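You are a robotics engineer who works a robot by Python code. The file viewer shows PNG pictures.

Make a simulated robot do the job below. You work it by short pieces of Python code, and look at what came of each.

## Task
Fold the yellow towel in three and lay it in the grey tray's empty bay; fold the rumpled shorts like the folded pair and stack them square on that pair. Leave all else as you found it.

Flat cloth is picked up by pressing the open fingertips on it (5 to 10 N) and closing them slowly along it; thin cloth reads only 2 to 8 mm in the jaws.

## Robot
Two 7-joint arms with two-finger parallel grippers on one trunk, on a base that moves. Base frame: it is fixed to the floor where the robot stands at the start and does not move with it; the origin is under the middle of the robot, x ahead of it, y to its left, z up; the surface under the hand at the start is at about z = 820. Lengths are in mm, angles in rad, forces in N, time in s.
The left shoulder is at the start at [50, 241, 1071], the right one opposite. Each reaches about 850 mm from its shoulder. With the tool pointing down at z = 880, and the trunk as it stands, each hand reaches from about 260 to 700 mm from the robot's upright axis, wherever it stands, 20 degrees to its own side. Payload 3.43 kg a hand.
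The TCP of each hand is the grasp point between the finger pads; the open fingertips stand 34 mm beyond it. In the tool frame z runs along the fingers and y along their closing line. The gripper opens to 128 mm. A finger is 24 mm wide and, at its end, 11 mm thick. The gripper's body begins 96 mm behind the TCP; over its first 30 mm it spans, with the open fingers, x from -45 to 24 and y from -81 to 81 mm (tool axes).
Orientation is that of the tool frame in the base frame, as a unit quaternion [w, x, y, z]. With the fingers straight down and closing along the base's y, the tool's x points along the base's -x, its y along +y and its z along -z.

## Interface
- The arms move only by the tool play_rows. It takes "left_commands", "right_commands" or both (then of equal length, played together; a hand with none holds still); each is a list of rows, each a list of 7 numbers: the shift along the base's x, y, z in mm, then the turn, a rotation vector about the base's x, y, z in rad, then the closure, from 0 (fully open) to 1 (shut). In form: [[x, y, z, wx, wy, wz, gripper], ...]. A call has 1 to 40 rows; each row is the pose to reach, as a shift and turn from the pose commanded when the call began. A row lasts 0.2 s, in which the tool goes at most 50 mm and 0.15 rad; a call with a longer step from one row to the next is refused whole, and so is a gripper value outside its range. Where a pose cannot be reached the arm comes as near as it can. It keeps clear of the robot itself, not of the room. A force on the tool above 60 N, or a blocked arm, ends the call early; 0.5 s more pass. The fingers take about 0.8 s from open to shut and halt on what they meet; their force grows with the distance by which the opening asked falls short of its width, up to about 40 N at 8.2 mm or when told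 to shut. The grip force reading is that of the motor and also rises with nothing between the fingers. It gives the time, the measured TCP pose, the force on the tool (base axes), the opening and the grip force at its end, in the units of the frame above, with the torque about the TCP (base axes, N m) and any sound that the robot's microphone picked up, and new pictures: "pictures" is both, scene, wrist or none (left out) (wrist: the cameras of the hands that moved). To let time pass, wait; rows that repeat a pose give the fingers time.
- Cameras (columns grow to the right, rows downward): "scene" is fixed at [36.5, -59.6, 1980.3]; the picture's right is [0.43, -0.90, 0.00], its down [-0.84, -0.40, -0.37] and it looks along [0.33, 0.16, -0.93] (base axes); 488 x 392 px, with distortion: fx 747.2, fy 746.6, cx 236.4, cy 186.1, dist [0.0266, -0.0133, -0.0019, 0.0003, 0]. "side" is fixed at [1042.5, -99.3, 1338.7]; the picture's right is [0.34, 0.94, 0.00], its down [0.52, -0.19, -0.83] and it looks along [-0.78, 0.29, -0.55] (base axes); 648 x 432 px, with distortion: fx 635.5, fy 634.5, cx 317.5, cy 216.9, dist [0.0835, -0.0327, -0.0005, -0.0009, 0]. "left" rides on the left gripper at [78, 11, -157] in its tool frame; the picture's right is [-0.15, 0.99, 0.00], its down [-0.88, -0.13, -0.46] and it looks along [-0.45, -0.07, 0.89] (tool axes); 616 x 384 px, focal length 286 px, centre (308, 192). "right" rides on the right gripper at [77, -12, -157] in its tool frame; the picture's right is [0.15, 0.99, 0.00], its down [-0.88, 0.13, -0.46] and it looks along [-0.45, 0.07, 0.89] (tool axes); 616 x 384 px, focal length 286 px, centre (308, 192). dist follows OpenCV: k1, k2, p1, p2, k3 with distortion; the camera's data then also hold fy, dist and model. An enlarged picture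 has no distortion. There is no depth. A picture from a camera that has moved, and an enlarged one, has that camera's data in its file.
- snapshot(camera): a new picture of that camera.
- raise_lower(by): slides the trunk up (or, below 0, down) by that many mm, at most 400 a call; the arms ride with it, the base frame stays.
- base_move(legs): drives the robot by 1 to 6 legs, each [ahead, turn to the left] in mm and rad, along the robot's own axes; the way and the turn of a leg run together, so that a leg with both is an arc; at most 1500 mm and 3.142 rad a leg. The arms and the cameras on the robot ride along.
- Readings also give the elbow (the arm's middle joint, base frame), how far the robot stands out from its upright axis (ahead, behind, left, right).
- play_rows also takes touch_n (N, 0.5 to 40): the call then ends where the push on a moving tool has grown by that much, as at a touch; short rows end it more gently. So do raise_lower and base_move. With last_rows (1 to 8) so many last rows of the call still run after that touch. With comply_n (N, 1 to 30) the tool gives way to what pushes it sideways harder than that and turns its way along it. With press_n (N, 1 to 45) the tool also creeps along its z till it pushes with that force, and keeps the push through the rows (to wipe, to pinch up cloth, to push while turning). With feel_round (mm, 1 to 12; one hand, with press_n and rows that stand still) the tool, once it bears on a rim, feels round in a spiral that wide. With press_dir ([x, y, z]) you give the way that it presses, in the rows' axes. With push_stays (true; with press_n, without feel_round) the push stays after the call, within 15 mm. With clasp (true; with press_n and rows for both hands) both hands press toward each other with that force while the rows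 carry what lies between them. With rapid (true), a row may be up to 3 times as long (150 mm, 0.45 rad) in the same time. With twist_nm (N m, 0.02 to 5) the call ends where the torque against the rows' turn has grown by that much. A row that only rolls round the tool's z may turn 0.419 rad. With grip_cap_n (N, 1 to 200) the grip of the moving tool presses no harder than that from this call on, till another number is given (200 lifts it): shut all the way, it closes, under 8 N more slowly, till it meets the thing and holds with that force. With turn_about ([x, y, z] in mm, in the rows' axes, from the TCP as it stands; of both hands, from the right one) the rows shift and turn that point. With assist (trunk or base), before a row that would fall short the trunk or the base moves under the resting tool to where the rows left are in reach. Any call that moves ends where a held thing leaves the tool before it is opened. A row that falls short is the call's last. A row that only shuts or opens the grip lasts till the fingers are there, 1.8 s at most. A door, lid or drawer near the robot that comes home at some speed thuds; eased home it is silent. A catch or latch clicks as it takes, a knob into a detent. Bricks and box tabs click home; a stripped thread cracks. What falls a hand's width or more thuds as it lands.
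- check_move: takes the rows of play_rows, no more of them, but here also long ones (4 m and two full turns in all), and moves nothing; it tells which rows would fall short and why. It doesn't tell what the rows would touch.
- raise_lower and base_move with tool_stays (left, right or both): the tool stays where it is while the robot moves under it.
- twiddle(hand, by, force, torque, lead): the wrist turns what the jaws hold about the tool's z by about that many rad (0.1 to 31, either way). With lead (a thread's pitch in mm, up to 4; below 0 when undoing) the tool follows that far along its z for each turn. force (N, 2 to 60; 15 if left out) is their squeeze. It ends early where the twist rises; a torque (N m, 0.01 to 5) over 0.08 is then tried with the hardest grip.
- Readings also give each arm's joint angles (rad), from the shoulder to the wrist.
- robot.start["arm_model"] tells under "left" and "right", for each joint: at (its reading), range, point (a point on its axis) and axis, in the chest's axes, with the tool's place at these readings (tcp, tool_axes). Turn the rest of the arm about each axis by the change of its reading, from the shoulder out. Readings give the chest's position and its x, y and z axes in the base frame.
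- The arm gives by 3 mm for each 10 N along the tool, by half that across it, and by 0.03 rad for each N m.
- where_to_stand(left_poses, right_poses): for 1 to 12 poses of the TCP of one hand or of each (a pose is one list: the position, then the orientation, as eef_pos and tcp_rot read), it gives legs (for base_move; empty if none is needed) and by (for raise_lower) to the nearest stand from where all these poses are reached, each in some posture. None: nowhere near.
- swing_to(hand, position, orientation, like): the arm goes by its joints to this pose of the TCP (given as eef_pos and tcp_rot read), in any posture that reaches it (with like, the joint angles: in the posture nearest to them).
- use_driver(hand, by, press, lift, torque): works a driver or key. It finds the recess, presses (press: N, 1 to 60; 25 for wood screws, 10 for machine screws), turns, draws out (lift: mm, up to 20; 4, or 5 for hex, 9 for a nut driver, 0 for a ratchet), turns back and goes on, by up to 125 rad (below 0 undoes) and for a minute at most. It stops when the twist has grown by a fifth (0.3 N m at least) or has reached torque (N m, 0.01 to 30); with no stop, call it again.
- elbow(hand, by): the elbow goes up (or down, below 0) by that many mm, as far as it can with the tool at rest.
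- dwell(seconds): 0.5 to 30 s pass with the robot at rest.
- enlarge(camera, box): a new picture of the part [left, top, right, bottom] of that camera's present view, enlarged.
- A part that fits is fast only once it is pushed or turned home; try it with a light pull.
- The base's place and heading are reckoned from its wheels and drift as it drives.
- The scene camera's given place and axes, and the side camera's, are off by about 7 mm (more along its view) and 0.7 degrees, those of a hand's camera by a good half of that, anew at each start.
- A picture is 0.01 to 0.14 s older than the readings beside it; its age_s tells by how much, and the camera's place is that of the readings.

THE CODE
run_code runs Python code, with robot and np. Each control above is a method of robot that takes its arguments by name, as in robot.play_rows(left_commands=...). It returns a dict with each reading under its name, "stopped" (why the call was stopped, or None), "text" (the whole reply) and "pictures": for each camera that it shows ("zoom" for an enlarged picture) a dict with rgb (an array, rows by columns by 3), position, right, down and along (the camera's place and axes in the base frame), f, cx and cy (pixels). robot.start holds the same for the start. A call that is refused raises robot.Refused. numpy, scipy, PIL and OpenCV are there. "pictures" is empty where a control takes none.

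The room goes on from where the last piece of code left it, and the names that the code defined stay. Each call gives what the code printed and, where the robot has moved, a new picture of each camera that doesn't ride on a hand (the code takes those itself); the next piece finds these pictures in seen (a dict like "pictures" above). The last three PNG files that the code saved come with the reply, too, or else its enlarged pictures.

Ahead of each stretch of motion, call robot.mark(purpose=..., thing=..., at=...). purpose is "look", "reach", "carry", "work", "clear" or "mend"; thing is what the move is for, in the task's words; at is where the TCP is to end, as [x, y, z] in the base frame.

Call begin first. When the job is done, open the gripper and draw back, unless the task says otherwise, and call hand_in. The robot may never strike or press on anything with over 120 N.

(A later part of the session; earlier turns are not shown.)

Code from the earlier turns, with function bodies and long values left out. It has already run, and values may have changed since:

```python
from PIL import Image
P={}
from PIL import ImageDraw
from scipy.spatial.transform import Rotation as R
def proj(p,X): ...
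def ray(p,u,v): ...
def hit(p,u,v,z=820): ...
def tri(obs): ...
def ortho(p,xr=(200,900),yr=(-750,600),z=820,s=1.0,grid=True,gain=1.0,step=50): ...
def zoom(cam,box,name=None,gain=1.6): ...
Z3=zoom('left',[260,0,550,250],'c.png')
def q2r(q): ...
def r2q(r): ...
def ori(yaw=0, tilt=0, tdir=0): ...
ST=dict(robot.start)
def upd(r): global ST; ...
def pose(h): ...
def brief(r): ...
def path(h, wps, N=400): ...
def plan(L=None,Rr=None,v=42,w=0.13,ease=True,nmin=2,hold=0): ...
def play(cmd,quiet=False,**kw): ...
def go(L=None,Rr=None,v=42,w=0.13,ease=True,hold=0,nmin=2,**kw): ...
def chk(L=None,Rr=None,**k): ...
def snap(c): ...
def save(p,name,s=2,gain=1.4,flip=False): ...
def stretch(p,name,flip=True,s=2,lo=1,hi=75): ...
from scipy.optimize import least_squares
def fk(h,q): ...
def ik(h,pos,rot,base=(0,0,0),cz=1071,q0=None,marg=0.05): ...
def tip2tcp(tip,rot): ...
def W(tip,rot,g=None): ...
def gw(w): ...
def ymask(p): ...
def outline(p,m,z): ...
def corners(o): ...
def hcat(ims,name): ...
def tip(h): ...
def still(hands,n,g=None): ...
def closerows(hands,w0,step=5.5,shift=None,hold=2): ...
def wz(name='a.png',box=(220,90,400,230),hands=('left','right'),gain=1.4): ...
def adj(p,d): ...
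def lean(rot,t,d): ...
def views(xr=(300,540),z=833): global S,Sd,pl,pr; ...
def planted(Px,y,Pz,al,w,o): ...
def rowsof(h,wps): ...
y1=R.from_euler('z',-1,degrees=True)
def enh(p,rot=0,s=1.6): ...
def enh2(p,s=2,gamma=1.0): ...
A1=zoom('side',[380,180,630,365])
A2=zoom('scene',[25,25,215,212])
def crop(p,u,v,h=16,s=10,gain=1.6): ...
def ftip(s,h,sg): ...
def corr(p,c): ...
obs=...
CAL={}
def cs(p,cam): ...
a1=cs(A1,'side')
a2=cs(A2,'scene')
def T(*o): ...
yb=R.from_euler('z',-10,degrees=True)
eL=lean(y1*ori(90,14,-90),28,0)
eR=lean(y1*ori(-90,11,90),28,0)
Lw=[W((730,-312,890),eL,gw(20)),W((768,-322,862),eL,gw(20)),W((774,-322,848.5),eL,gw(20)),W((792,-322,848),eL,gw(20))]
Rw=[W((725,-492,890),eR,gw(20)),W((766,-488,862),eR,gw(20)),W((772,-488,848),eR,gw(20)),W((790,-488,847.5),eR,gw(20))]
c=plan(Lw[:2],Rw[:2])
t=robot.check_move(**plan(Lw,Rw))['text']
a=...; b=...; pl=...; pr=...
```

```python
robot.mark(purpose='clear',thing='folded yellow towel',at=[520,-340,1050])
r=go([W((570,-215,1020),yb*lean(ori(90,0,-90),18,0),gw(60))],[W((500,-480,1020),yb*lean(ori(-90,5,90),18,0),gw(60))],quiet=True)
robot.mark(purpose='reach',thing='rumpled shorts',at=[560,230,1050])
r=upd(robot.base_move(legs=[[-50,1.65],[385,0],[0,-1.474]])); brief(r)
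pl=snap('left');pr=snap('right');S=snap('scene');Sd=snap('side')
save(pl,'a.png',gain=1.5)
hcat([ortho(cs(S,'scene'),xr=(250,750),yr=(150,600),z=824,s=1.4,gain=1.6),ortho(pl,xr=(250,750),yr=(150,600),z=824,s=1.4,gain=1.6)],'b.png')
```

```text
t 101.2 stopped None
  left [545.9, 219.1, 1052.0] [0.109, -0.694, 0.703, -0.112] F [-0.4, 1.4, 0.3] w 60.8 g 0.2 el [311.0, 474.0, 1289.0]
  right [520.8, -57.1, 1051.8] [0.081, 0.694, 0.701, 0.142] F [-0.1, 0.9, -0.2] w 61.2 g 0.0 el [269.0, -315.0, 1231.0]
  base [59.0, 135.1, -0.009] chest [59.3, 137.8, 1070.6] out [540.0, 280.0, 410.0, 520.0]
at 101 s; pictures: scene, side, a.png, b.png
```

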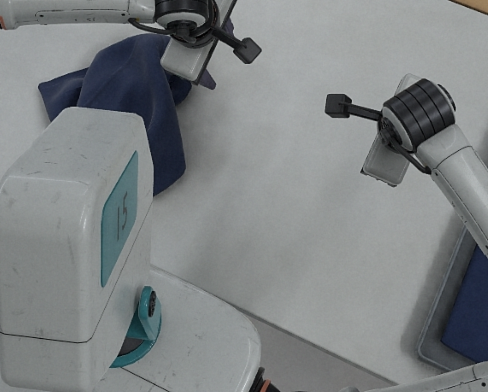

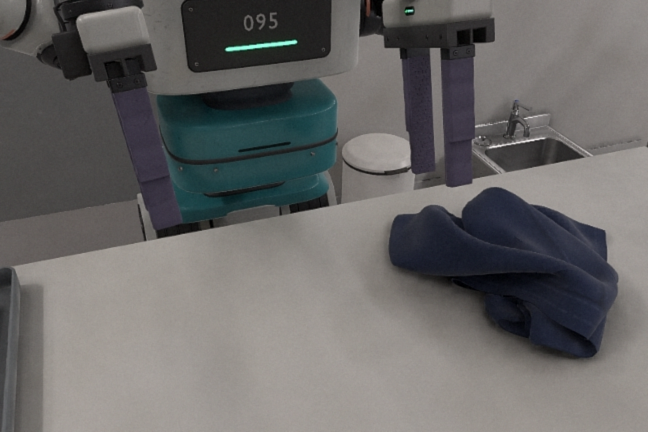

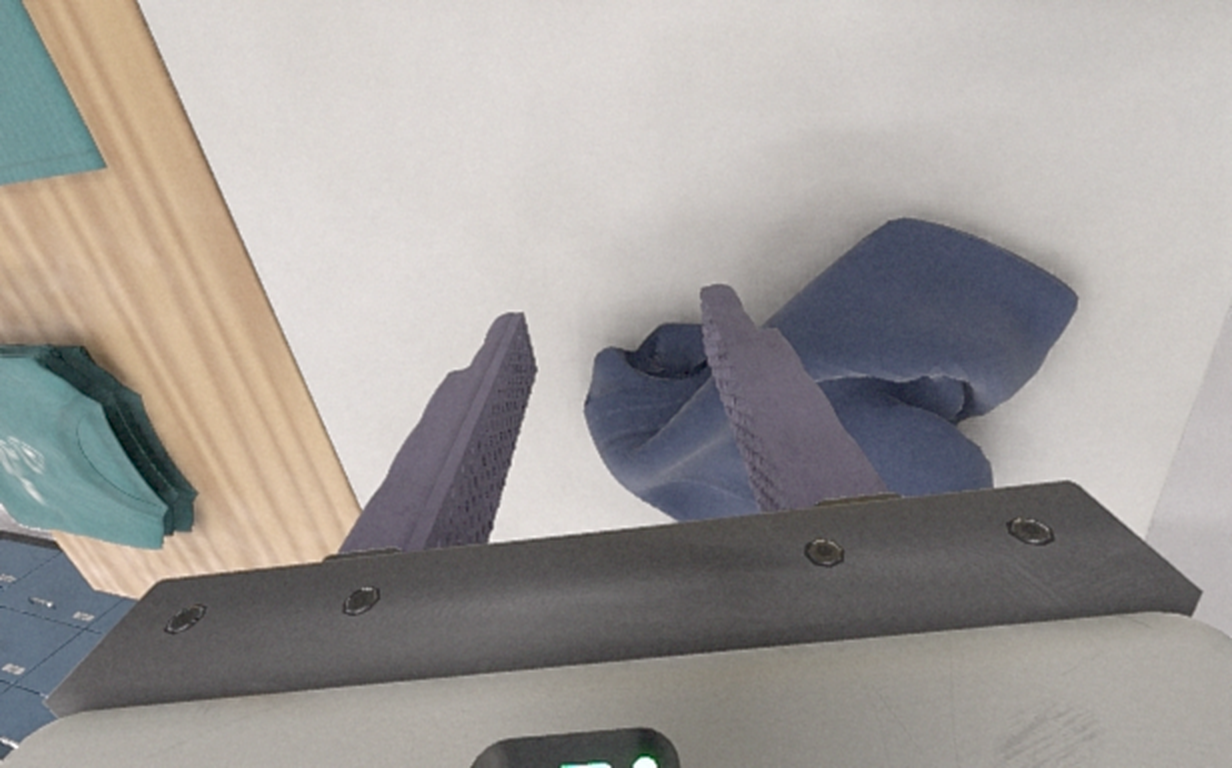

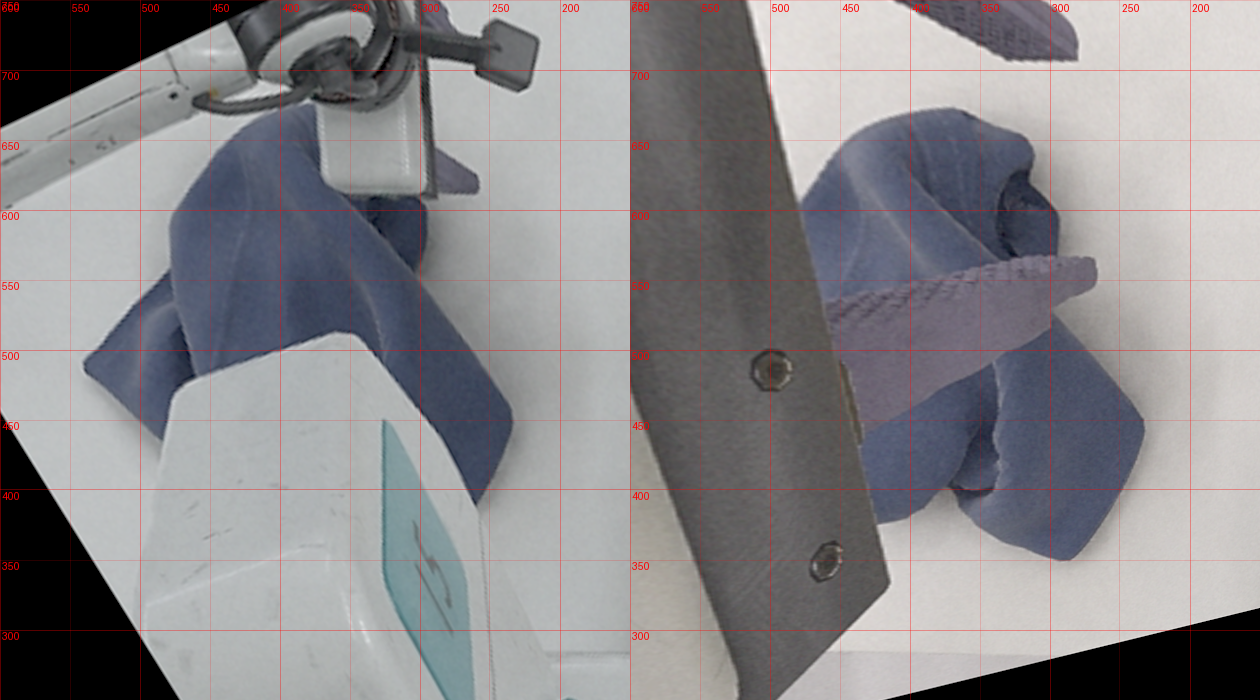

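```python
o=ori(90,28,90)
Lw=[W((585,255,935),o,gw(110))]
c=plan(Lw); t=robot.check_move(**c)['text']; print(t)
if 'every row is in reach' in t:
    robot.mark(purpose='reach',thing='rumpled shorts, waistband',at=[585,240,965])
    r=play(c)
    pl=snap('left'); save(pl,'a.png',gain=1.5)
    B1=zoom('left',[210,70,430,230]); enh2(B1).save('b.png')
```

```text
every row is in reach
t 102.9 stopped None
  left [584.5, 239.3, 965.1] [-0.171, 0.687, -0.686, -0.171] F [-1.3, -2.0, 1.9] w 109.8 g 0.1 el [380.0, 343.0, 1223.0]
  right [520.8, -57.1, 1051.8] [0.08, 0.694, 0.701, 0.141] F [-0.9, 0.6, -0.4] w 61.2 g 0.1 el [268.0, -315.0, 1231.0]
  base [59.0, 135.1, -0.009] chest [59.4, 138.0, 1070.6] out [600.0, 280.0, 300.0, 520.0]
at 103 s; pictures: scene, side, a.png, b.png
```

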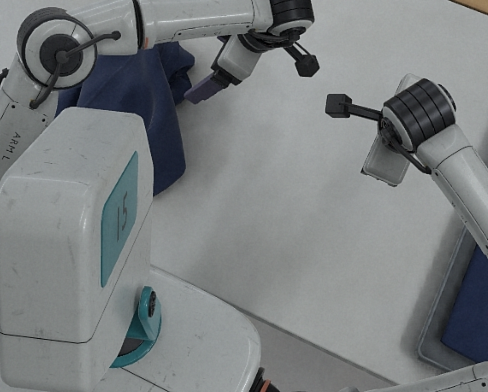

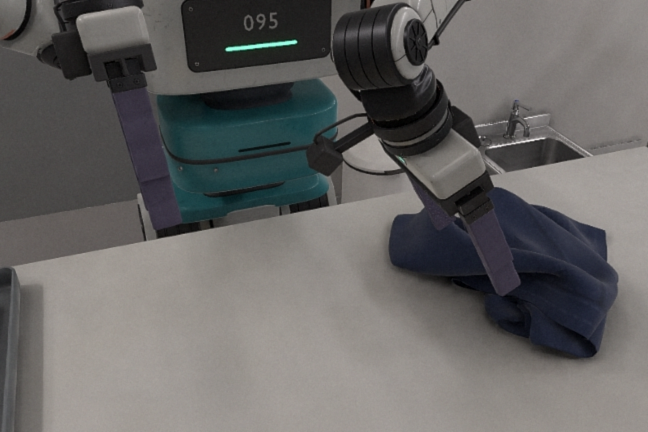

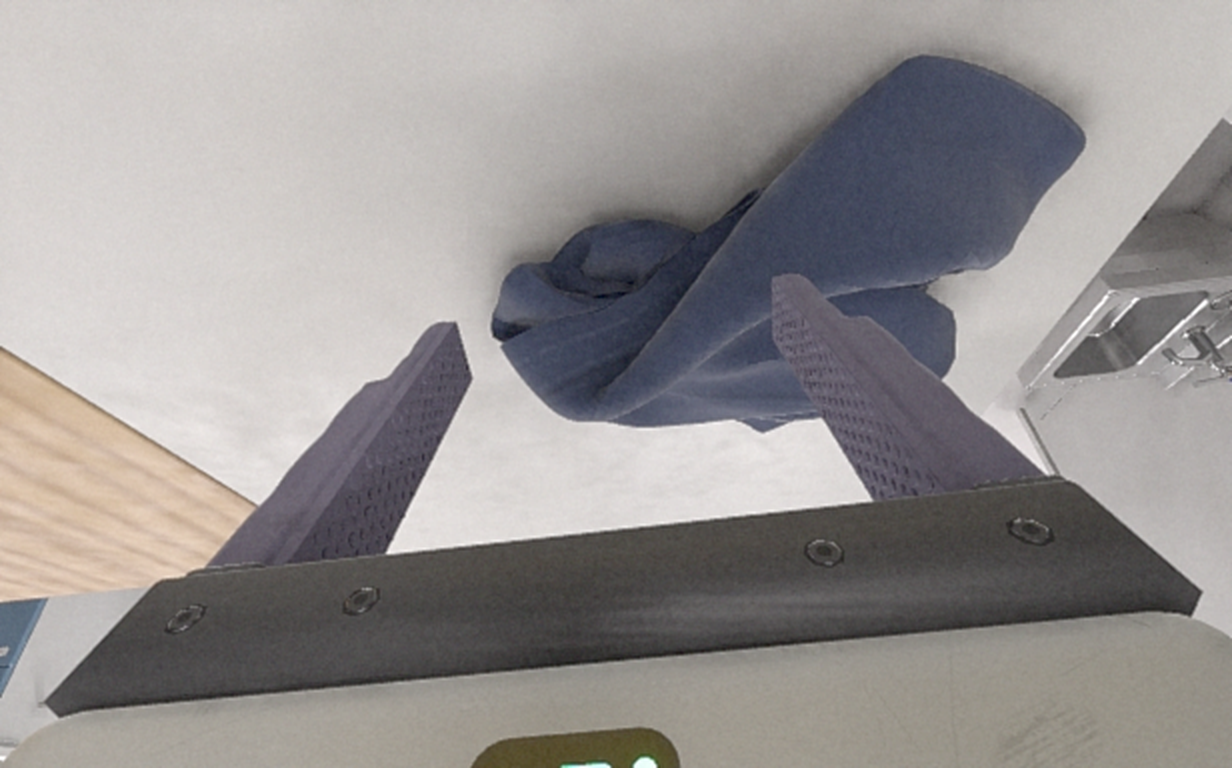

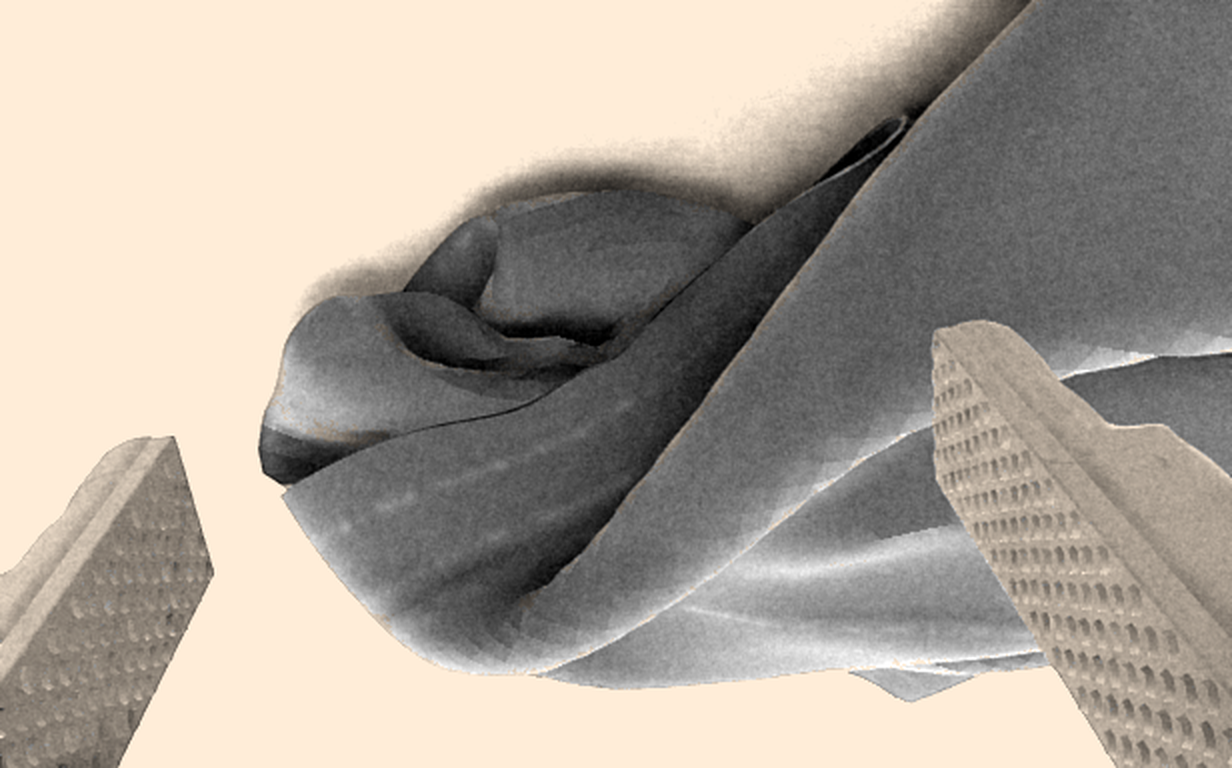

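```python
print('corner1',T((a1,410/2,465/2),(B1,903/2,120/2)))
print('far end',T((a1,1035/2,745/2),(B1,285/2,495/2)), T((a2,915/2.5,80/2.5),(B1,285/2,495/2)), T((Z3,*proj(Z3,[667,352,850])),(B1,285/2,495/2)))
print('lobe c',T((a1,135/2,402/2),(pl,915/2,55/2)),T((a1,152/2,166/2),(pl,1085/2,140/2)))
print('low fold',T((a1,1075/2,800/2),(B1,262/2,440/2)))
print('kink',T((a1,775/2,765/2),(B1,330/2,297/2)))
print('band edge mid',T((a1,700/2,545/2),(B1,610/2,360/2)),T((a1,830/2,620/2),(B1,520/2,410/2)))
B2=zoom('left',[235,115,335,215]); enh2(B2).save('b.png')
```

```text
corner1 ([503.0, 301.0, 813.0], [1.6, 1.6])
far end ([666.0, 375.0, 831.0], [0.1, 0.1]) ([658.0, 347.0, 856.0], [1.3, 1.3]) ([659.0, 350.0, 855.0], [3.0, 3.0])
lobe c ([430.0, 252.0, 795.0], [2.5, 2.5]) ([321.0, 313.0, 797.0], [1.9, 1.9])
low fold ([674.0, 381.0, 812.0], [5.5, 5.5])
kink ([639.0, 322.0, 817.0], [0.7, 0.7])
band edge mid ([575.0, 343.0, 830.0], [0.3, 0.3]) ([600.0, 368.0, 818.0], [0.4, 0.4])
at 103 s; pictures: b.png
```

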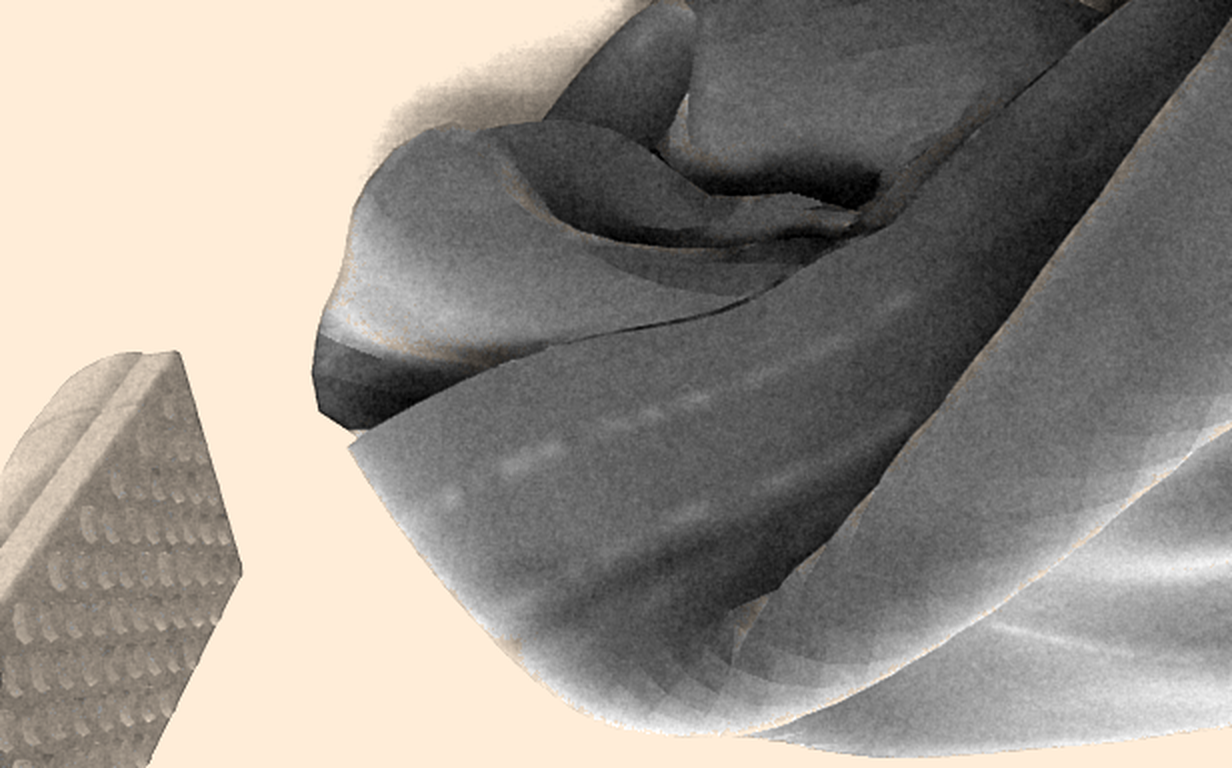

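```python
S2=snap('scene');Sd2=snap('side')
def fcorner(s,h,sy,sx,out=True):
    p=np.array(s[h+'_eef_pos']); r=q2r(s[h+'_tcp_rot']); return p+r.apply([sx*12,sy*(s[h+'_grip_width']/2+(9 if out else 0)),34])
STn=dict(ST)
def zc(cam,X,h=16,name=None):
    p=cs(snap(cam),cam); u,v=proj(p,X); z=cs(robot.enlarge(camera=cam,box=[max(0,int(u-45)),max(0,int(v-35)),min(p['rgb'].shape[1],int(u+45)),int(v+35)])['pictures']['zoom'],cam); return z
ims=[];ZZ=[]
for cam,h,sy in [('side','left',-1),('side','right',1),('scene','left',1)]:
    z=zc(cam,fcorner(STn,h,sy,0)); ZZ.append(z); I=Image.fromarray((255*(z['rgb']/255.)**(1/1.6)).astype(np.uint8)); d=ImageDraw.Draw(I)
    for sx in(-1,1):
        for out in(True,False):
            u,v=proj(z,fcorner(STn,h,sy,sx,out)); d.ellipse([u-2,v-2,u+2,v+2],fill='red' if out else 'green'); print(cam,h,sx,out,round(u),round(v))
    ims.append(I)
hcat(ims,'a.png')
```

```text
side left -1 True 391 180
side left -1 False 359 148
side left 1 True 268 264
side left 1 False 237 231
side right -1 True 240 246
side right -1 False 234 230
side right 1 True 408 199
side right 1 False 399 185
scene left -1 True 211 174
scene left -1 False 225 149
scene left 1 True 278 220
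scene left 1 False 292 195
at 103 s; pictures: a.png
```

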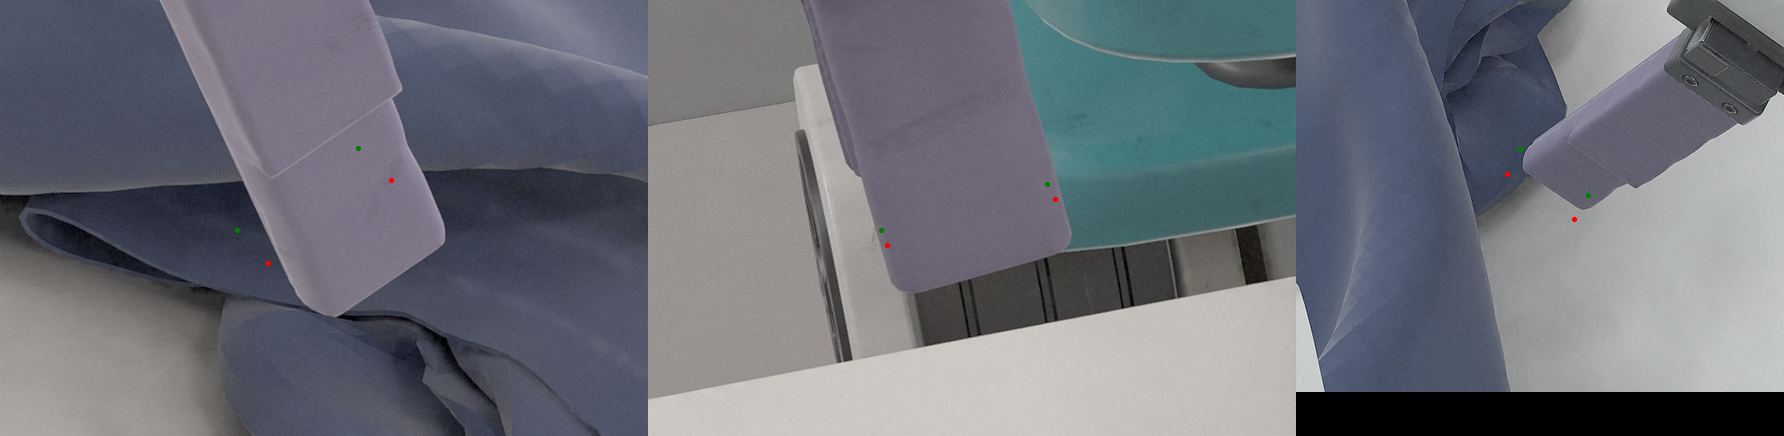

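```python
def uncorr(p,cam):
    c=CAL[cam]; q=dict(p); Ri=R.from_rotvec(-c[3:]); q['position']=p['position']-c[:3]
    for k in('right','down','along'): q[k]=Ri.apply(p[k])
    return q
ZU=[uncorr(z,c) for z,c in zip(ZZ,['side','side','scene'])]
def drift(p,d):
    # camera given in the true frame -> the present wheel frame
    q=dict(p); Rz=R.from_euler('z',d[2]); c0=np.array([500,200,0.])
    q['position']=Rz.apply(p['position']-c0)+c0+[d[0],d[1],0]
    for k in('right','down','along'): q[k]=Rz.apply(p[k])
    return q
now=[('side',ZU[0],fcorner(STn,'left',-1,-1),449,238),('side',ZU[0],fcorner(STn,'left',-1,1),327,322),('side',ZU[1],fcorner(STn,'right',1,-1),252,296),('side',ZU[1],fcorner(STn,'right',1,1),427,249),('scene',ZU[2],fcorner(STn,'left',1,-1),224,165),('scene',ZU[2],fcorner(STn,'left',1,1),291,212)]
feat=[dict(X=[491,546,823],z=823,o=[('side',A1,1113/2,240/2),('scene',A2,185/2.5,320/2.5),('old',P['left'],1063/2,180/2),('new',pl,762/2,432/2)]),
      dict(X=[450,237,824],z=824,o=[('side',A1,135/2,402/2),('scene',A2,948/2.5,768/2.5),('old',P['left'],563/2,190/2),('new',pl,915/2,55/2)]),
      dict(X=[355,288,824],z=824,o=[('side',A1,152/2,166/2),('scene',A2,668/2.5,938/2.5),('new',pl,1085/2,140/2)]),
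      dict(X=[660,350,852],z=None,o=[('side',A1,1035/2,745/2),('scene',A2,915/2.5,80/2.5),('new',B1,285/2,495/2)]),
      dict(X=[520,290,830],z=None,o=[('side',A1,410/2,465/2),('new',B1,903/2,120/2)])]
def res(x):
    C={'scene':x[:6],'side':x[6:12]}; d=x[12:15]; out=[]
    def e(p,X,u,v,sg): return (proj(p,X)-[u,v])/p['f']*np.linalg.norm(X-p['position'])/sg
    for cam in obs:
        for Xx,u,v in obs[cam]: out.append(e(drift(corr(P[cam],C[cam]),[0,0,0]),Xx,u,v,1.5))
    for cam,p,Xx,u,v in now: out.append(e(drift(corr(p,C[cam]),d),Xx,u,v,1.0))
    for i,f in enumerate(feat):
        Xx=x[15+3*i:18+3*i]
        for cam,p,u,v in f['o']:
            q=drift(corr(p,C[cam]),d) if cam in C else (drift(p,d) if cam=='old' else p)
            out.append(e(q,Xx,u,v,2.5 if cam in C else 3.5))
        if f['z']: out.append([(Xx[2]-f['z'])/2])
    out+= [x[:3]/8,x[3:6]/0.012,x[6:9]/8,x[9:12]/0.012,d[:2]/15,[d[2]/0.02]]
    return np.concatenate(out)
x0=np.r_[CAL['scene'],CAL['side'],0,0,0,np.concatenate([f['X'] for f in feat])]
sc=np.ones(len(x0)); sc[[3,4,5,9,10,11,14]]=0.001
s=least_squares(res,x0,x_scale=sc); x=s.x
print(np.round(x[:15],3)); print(np.round(x[15:].reshape(-1,3))); print(np.round(res(x),1))
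CAL={'scene':x[:6],'side':x[6:12]}; DR=x[12:15]
def cs(p,cam): return drift(corr(p,CAL[cam]),DR)
a1=cs(A1,'side');a2=cs(A2,'scene')
print('low fold',T((a1,1075/2,800/2),(B1,262/2,440/2)))
print('kink',T((a1,775/2,765/2),(B1,330/2,297/2),(a2,998/2.5,185/2.5)))
```

```text
[ 1.3004e+01 -4.8100e+00  1.1518e+01  1.0000e-02  4.0000e-03 -6.0000e-03
 -1.9600e-01  7.3190e+00  6.2220e+00  2.0000e-03 -6.0000e-03 -5.0000e-03
 -8.9790e+00 -9.5300e-01  1.0000e-03]
[[483. 545. 824.]
 [445. 235. 823.]
 [351. 288. 826.]
 [662. 358. 845.]
 [507. 287. 829.]]
[ 1.3  0.1  1.4 -0.8 -0.8  3.4 -0.9  0.8 -0.   0.9  1.3  0.6  3.   0.5
 -0.2  0.8 -0.1 -0.2 -0.3  0.5 -0.2 -1.1 -0.8 -1.   0.1  0.2 -0.4  0.
 -0.  -1.2 -0.  -1.8  0.   0.6  0.2 -0.3  0.2 -0.3  0.4 -0.1  0.3 -0.7
 -0.9  0.2 -0.3  0.1  0.2 -0.4  0.4 -0.7 -0.3  0.7 -0.3  1.  -0.7  0.1
  1.  -1.2  0.3 -1.1 -1.  -0.6 -0.2 -0.2  0.2  0.1  0.4  1.6 -0.6  1.4
  0.8  0.3 -0.5 -0.   0.9  0.8  0.1 -0.5 -0.5 -0.6 -0.1  0. ]
low fold ([669.0, 369.0, 824.0], [5.8, 5.8])
kink ([638.0, 311.0, 833.0], [1.1, 3.2, 4.2])
at 103 s; pictures: none, as the robot has not moved
```

```python
o=ori(115,0,0)
Lw=[W((630,345,930),ori(108,8,90),gw(70)),W((642,368,895),o,gw(66)),W((642,368,850),o,gw(66))]
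c=plan(Lw,v=30); t=robot.check_move(**c)['text']; print(t)
if 'every row is in reach' in t:
    robot.mark(purpose='reach',thing='rumpled shorts, waistband',at=[642,368,868])
    r=play(c)
    r=play(still(['left'],7),press_n=6,press_dir=[0,0,-1]); print(tip('left'))
    pl=snap('left'); B=zoom('left',[200,60,440,240]); enh2(B).save('b.png')
    enh2(zoom('side',[445,235,645,375])).save('a.png')
```

```text
every row is in reach
t 105.1 stopped None
  left [642.3, 367.7, 884.1] [0.0, 0.843, -0.538, 0.0] F [-1.4, -0.1, 1.4] w 67.3 g 0.1 el [379.0, 503.0, 1170.0]
  right [520.7, -57.2, 1051.9] [0.08, 0.694, 0.701, 0.141] F [-0.8, 1.0, -0.5] w 61.2 g 0.1 el [268.0, -315.0, 1231.0]
  base [59.0, 135.1, -0.009] chest [59.3, 137.9, 1070.6] out [650.0, 280.0, 440.0, 520.0]
t 106.7 stopped None
  left [642.1, 367.3, 878.4] [0.0, 0.843, -0.538, 0.0] F [-0.2, -0.8, 2.1] w 66.9 g 0.0 el [379.0, 503.0, 1168.0]
  right [520.7, -57.2, 1051.8] [0.08, 0.694, 0.701, 0.141] F [-0.9, 1.0, -0.5] w 61.2 g 0.1 el [268.0, -315.0, 1231.0]
  base [59.0, 135.1, -0.009] chest [59.2, 137.9, 1070.6] out [650.0, 280.0, 440.0, 520.0]
[642.1 367.3 844.4]
at 107 s; pictures: scene, side, b.png, a.png
```

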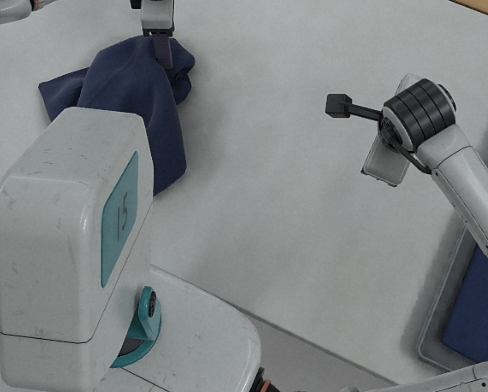

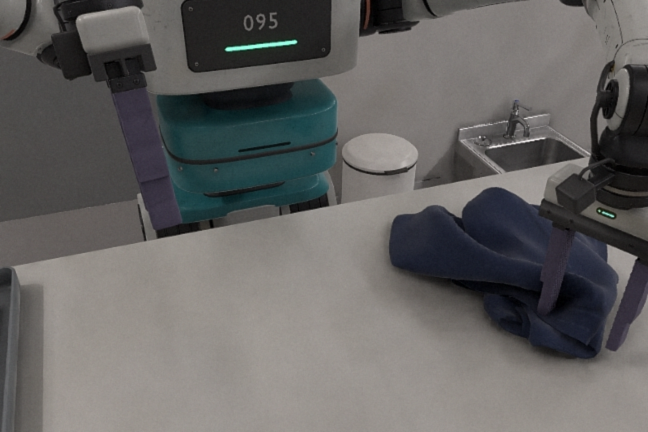

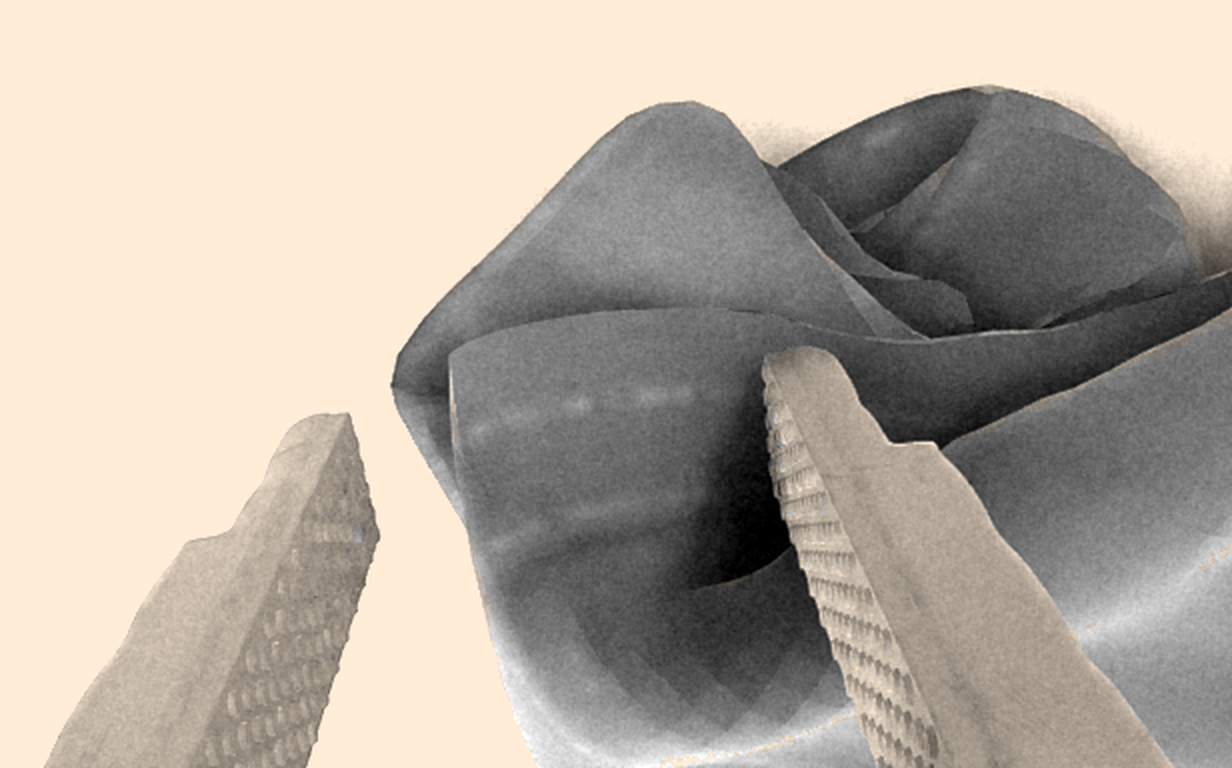

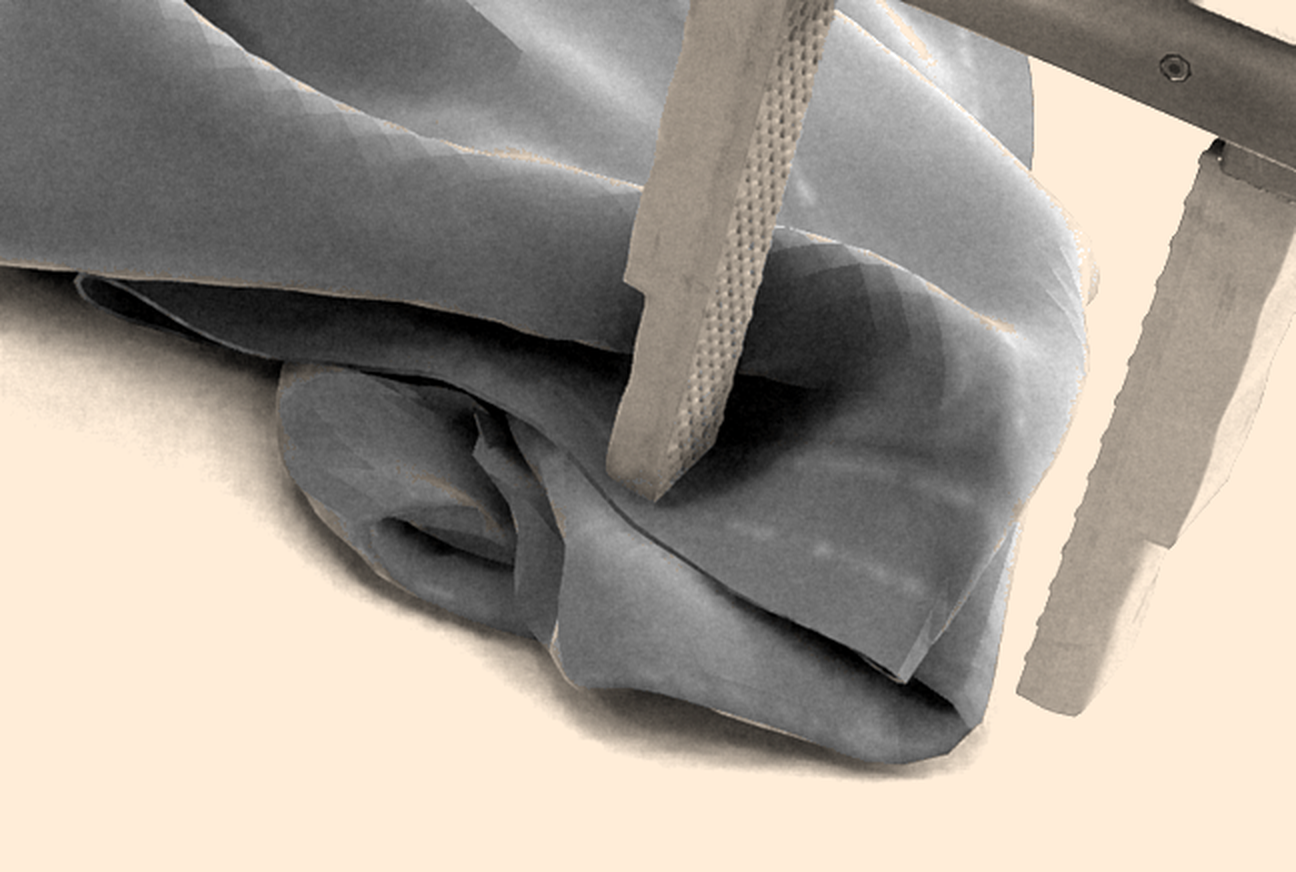

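```python
robot.mark(purpose='work',thing='rumpled shorts, pinch waist corner',at=[632,362,880])
u=np.array([np.cos(np.radians(25)),np.sin(np.radians(25)),0])
r=play(closerows(['left'],66,step=8,shift={'left':-12*u+[0,0,1]},hold=4))
robot.mark(purpose='work',thing='rumpled shorts, lift to hang them out',at=[620,355,960])
r=go([W((622,358,925),o,1)],v=20)
pl=snap('left'); B=zoom('left',[160,20,480,240]); enh2(B).save('b.png')
enh2(zoom('side',[400,170,648,375])).save('a.png')
```

```text
t 109.7 stopped None
  left [631.9, 362.6, 878.2] [-0.001, 0.843, -0.538, 0.0] F [0.0, -1.0, 1.6] w 8.0 g 35.2 el [375.0, 509.0, 1172.0]
  right [520.8, -57.2, 1051.8] [0.08, 0.694, 0.701, 0.141] F [-0.8, 1.1, -0.5] w 61.2 g 0.0 el [268.0, -315.0, 1231.0]
  base [59.0, 135.1, -0.009] chest [59.3, 137.9, 1070.6] out [640.0, 280.0, 450.0, 520.0]
t 111.5 stopped None
  left [621.7, 357.9, 959.2] [-0.001, 0.843, -0.538, 0.0] F [-0.6, 1.5, 1.5] w 6.5 g 29.7 el [361.0, 508.0, 1204.0]
  right [520.8, -57.1, 1051.8] [0.08, 0.694, 0.701, 0.141] F [-0.8, 1.1, -0.5] w 61.2 g 0.1 el [268.0, -315.0, 1231.0]
  base [59.0, 135.1, -0.009] chest [59.4, 138.0, 1070.6] out [630.0, 280.0, 450.0, 520.0]
at 112 s; pictures: scene, side, b.png, a.png
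```

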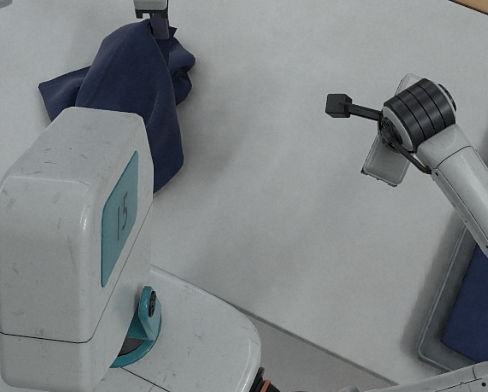

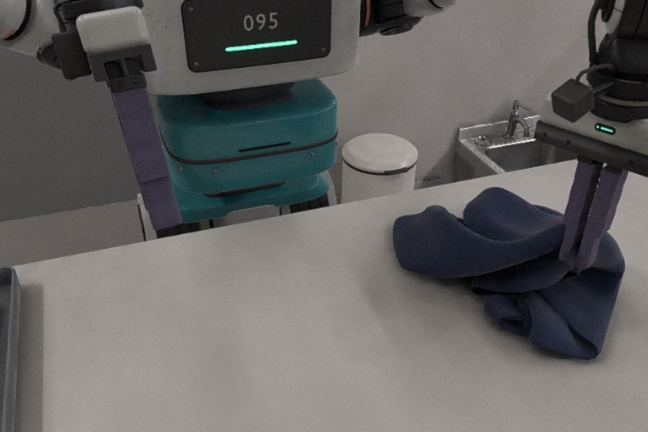

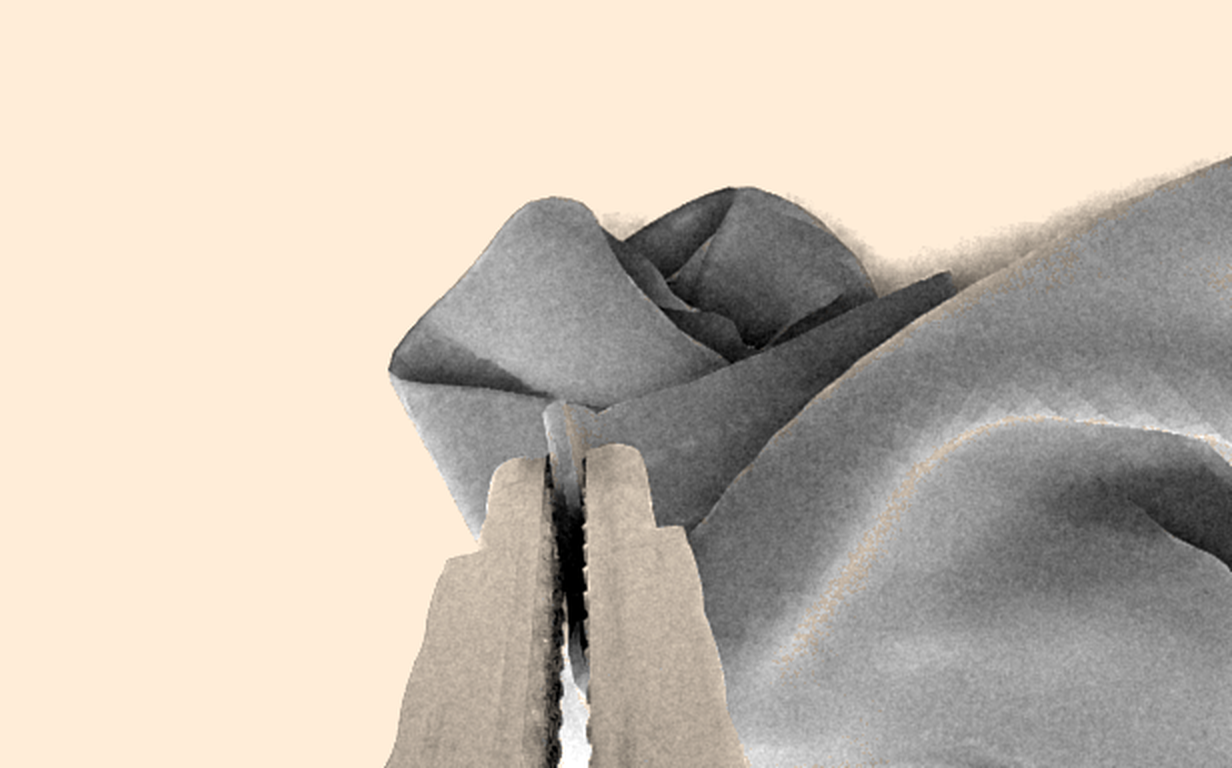

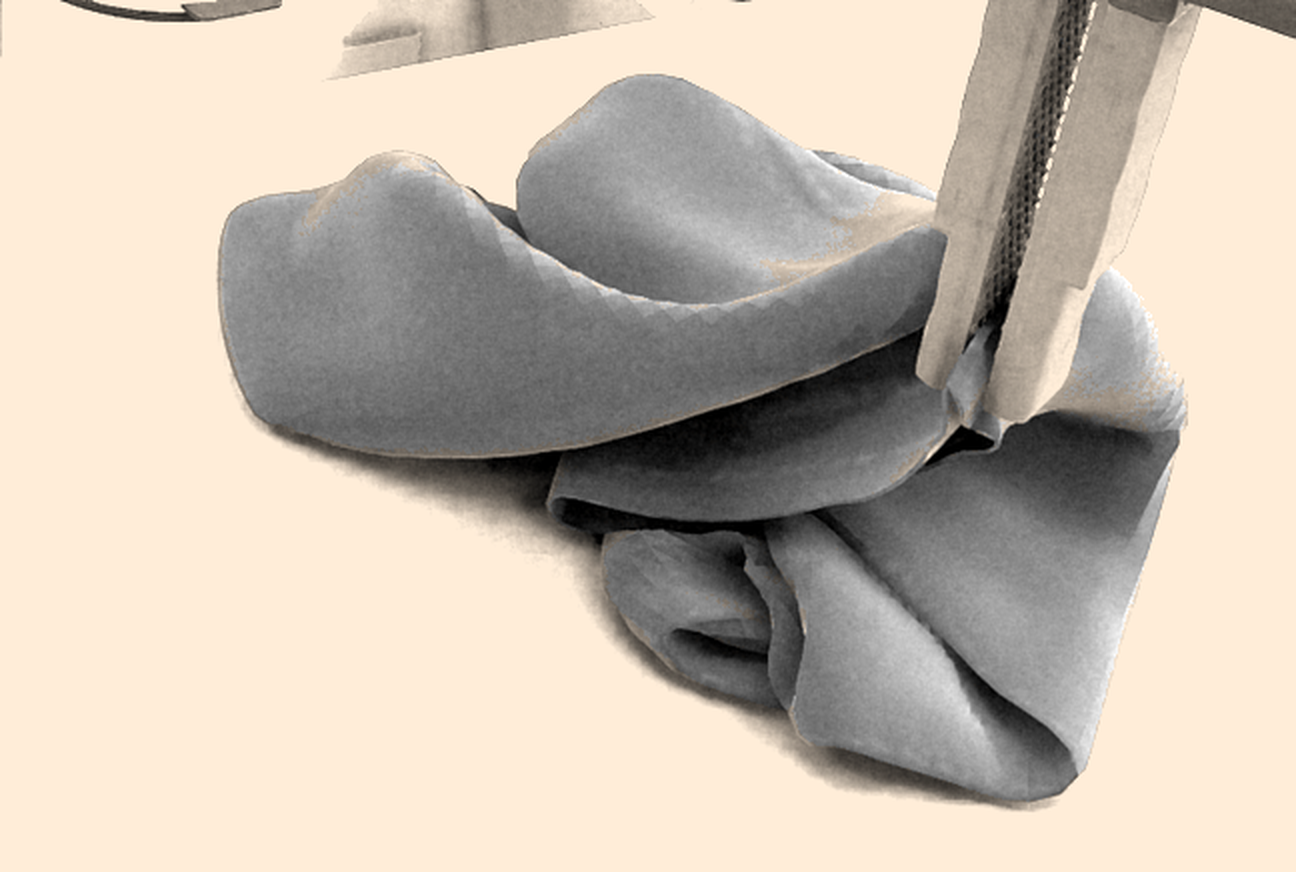

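```python
Lw=[W((585,340,1100),ori(135,25,-45),1),W((575,300,1300),ori(160,58,-20),1),W((570,260,1480),ori(175,82,-5),1)]
c=plan(Lw,v=40); t=robot.check_move(**c)['text']; print(len(c['left_commands']),t)
if 'every row is in reach' in t:
    robot.mark(purpose='work',thing='rumpled shorts, lift to hang them out',at=[536,263,1485])
    r=play(c)
    r=upd(robot.dwell(seconds=1.0)); brief(r)
    Sd=snap('side'); S=snap('scene'); pl=snap('left'); pr=snap('right')
    enh2(zoom('side',[330,0,648,330])).save('a.png')
    hcat([Image.fromarray(pl['rgb']),Image.fromarray(pr['rgb'])],'b.png')
```

```text
16 every row is in reach
t 115.3 stopped None
  left [536.6, 262.8, 1485.1] [0.03, 0.755, -0.034, 0.654] F [-0.9, 3.0, -1.5] w 4.9 g 24.5 el [233.0, 505.0, 1327.0]
  right [521.0, -57.1, 1051.7] [0.08, 0.694, 0.701, 0.141] F [0.2, 1.4, -0.8] w 61.2 g 0.2 el [268.0, -315.0, 1231.0]
  base [59.0, 135.1, -0.009] chest [59.6, 138.0, 1070.6] out [520.0, 280.0, 430.0, 520.0]
t 116.5 stopped None
  left [536.6, 263.2, 1483.8] [0.033, 0.753, -0.034, 0.657] F [-1.6, 3.4, -1.2] w 4.9 g 24.7 el [233.0, 508.0, 1326.0]
  right [520.9, -57.1, 1051.7] [0.08, 0.694, 0.701, 0.141] F [0.1, 1.3, -0.8] w 61.2 g 0.0 el [268.0, -315.0, 1231.0]
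  base [59.0, 135.1, -0.009] chest [59.5, 138.0, 1070.6] out [510.0, 280.0, 440.0, 520.0]
at 118 s; pictures: scene, side, a.png, b.png
```

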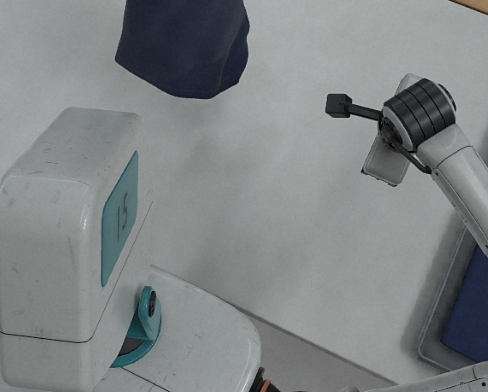

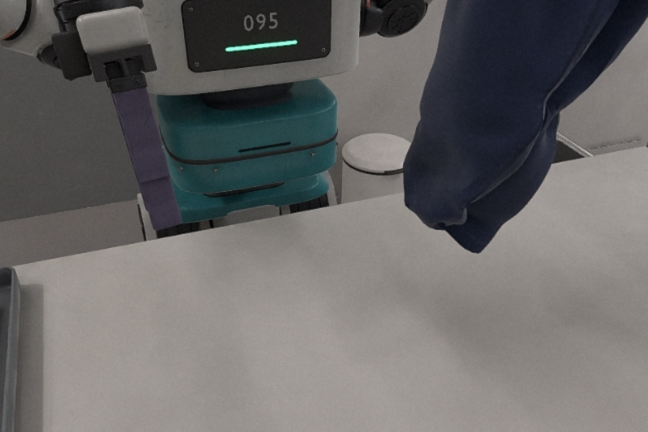

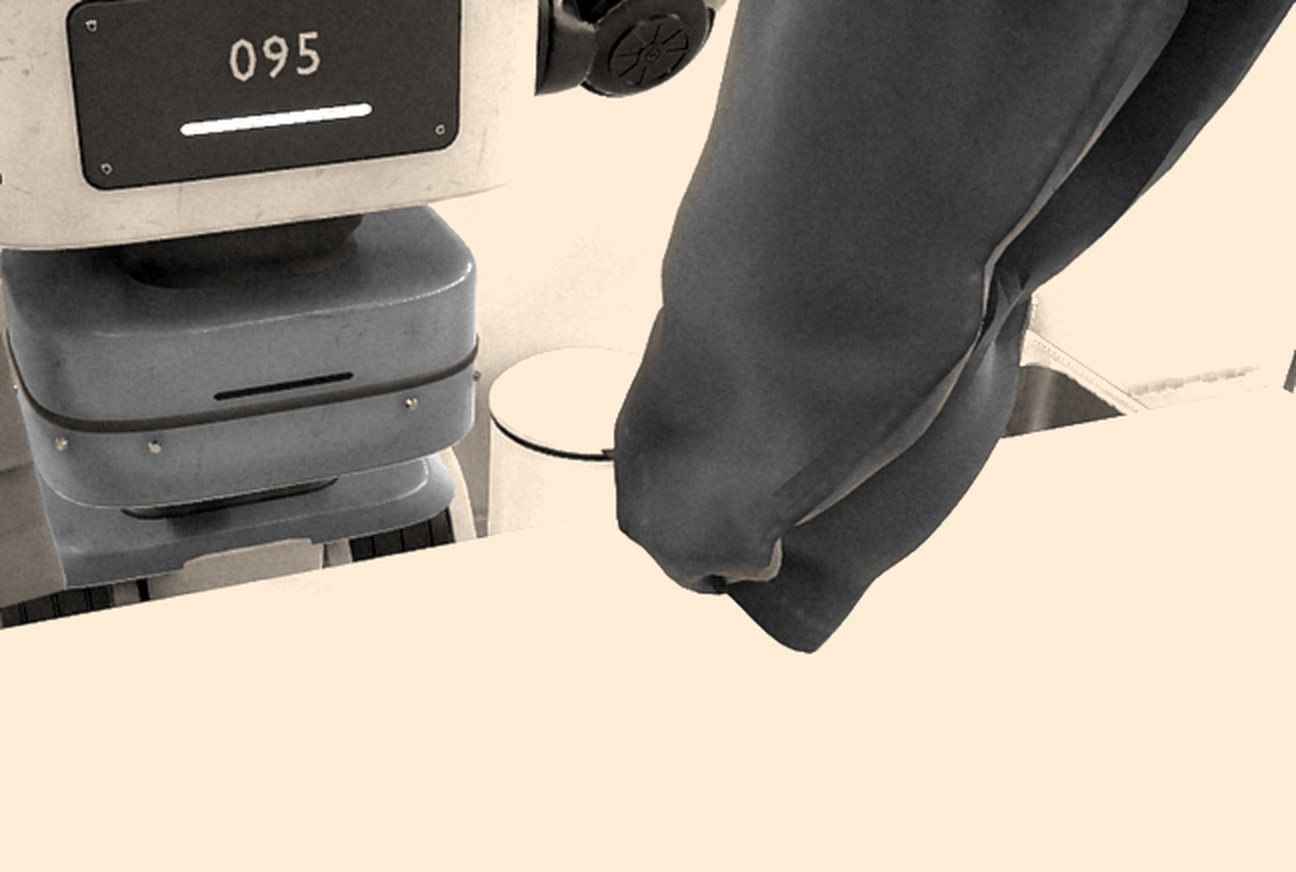

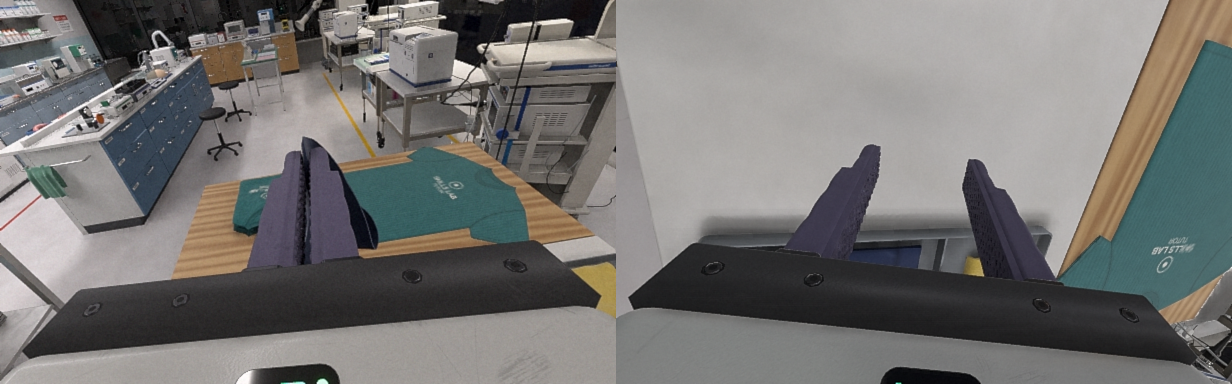

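```python
def hor(az,tilt=90,roll=0):
    # fingers toward azimuth az, leaned by tilt from straight down, camera on top; roll about the fingers
    return ori(180+az,tilt,az)*R.from_euler('z',roll,degrees=True)
Rw=[W((520,-10,1290),hor(72,88),gw(90))]
c=plan(None,Rw); t=robot.check_move(**c)['text']; print(len(c['right_commands']),t)
if 'every row is in reach' in t:
    robot.mark(purpose='reach',thing='rumpled shorts, second waist corner',at=[510,-42,1291])
    r=play(c)
    pr=snap('right'); save(pr,'a.png',gain=1.5)
    C1=zoom('right',[190,0,440,270]); enh2(C1,2.4).save('b.png')
```

```text
13 every row is in reach
t 125.7 stopped None
  left [536.7, 262.7, 1484.3] [0.03, 0.753, -0.031, 0.656] F [-0.6, 3.3, 0.1] w 4.9 g 24.5 el [232.0, 505.0, 1327.0]
  right [510.0, -42.5, 1291.4] [-0.407, 0.583, 0.422, 0.563] F [1.4, 3.1, 0.7] w 90.1 g 0.0 el [212.0, -387.0, 1140.0]
  base [59.0, 135.1, -0.009] chest [59.5, 138.0, 1069.7] out [520.0, 280.0, 430.0, 580.0]
at 126 s; pictures: scene, side, a.png, b.png
```

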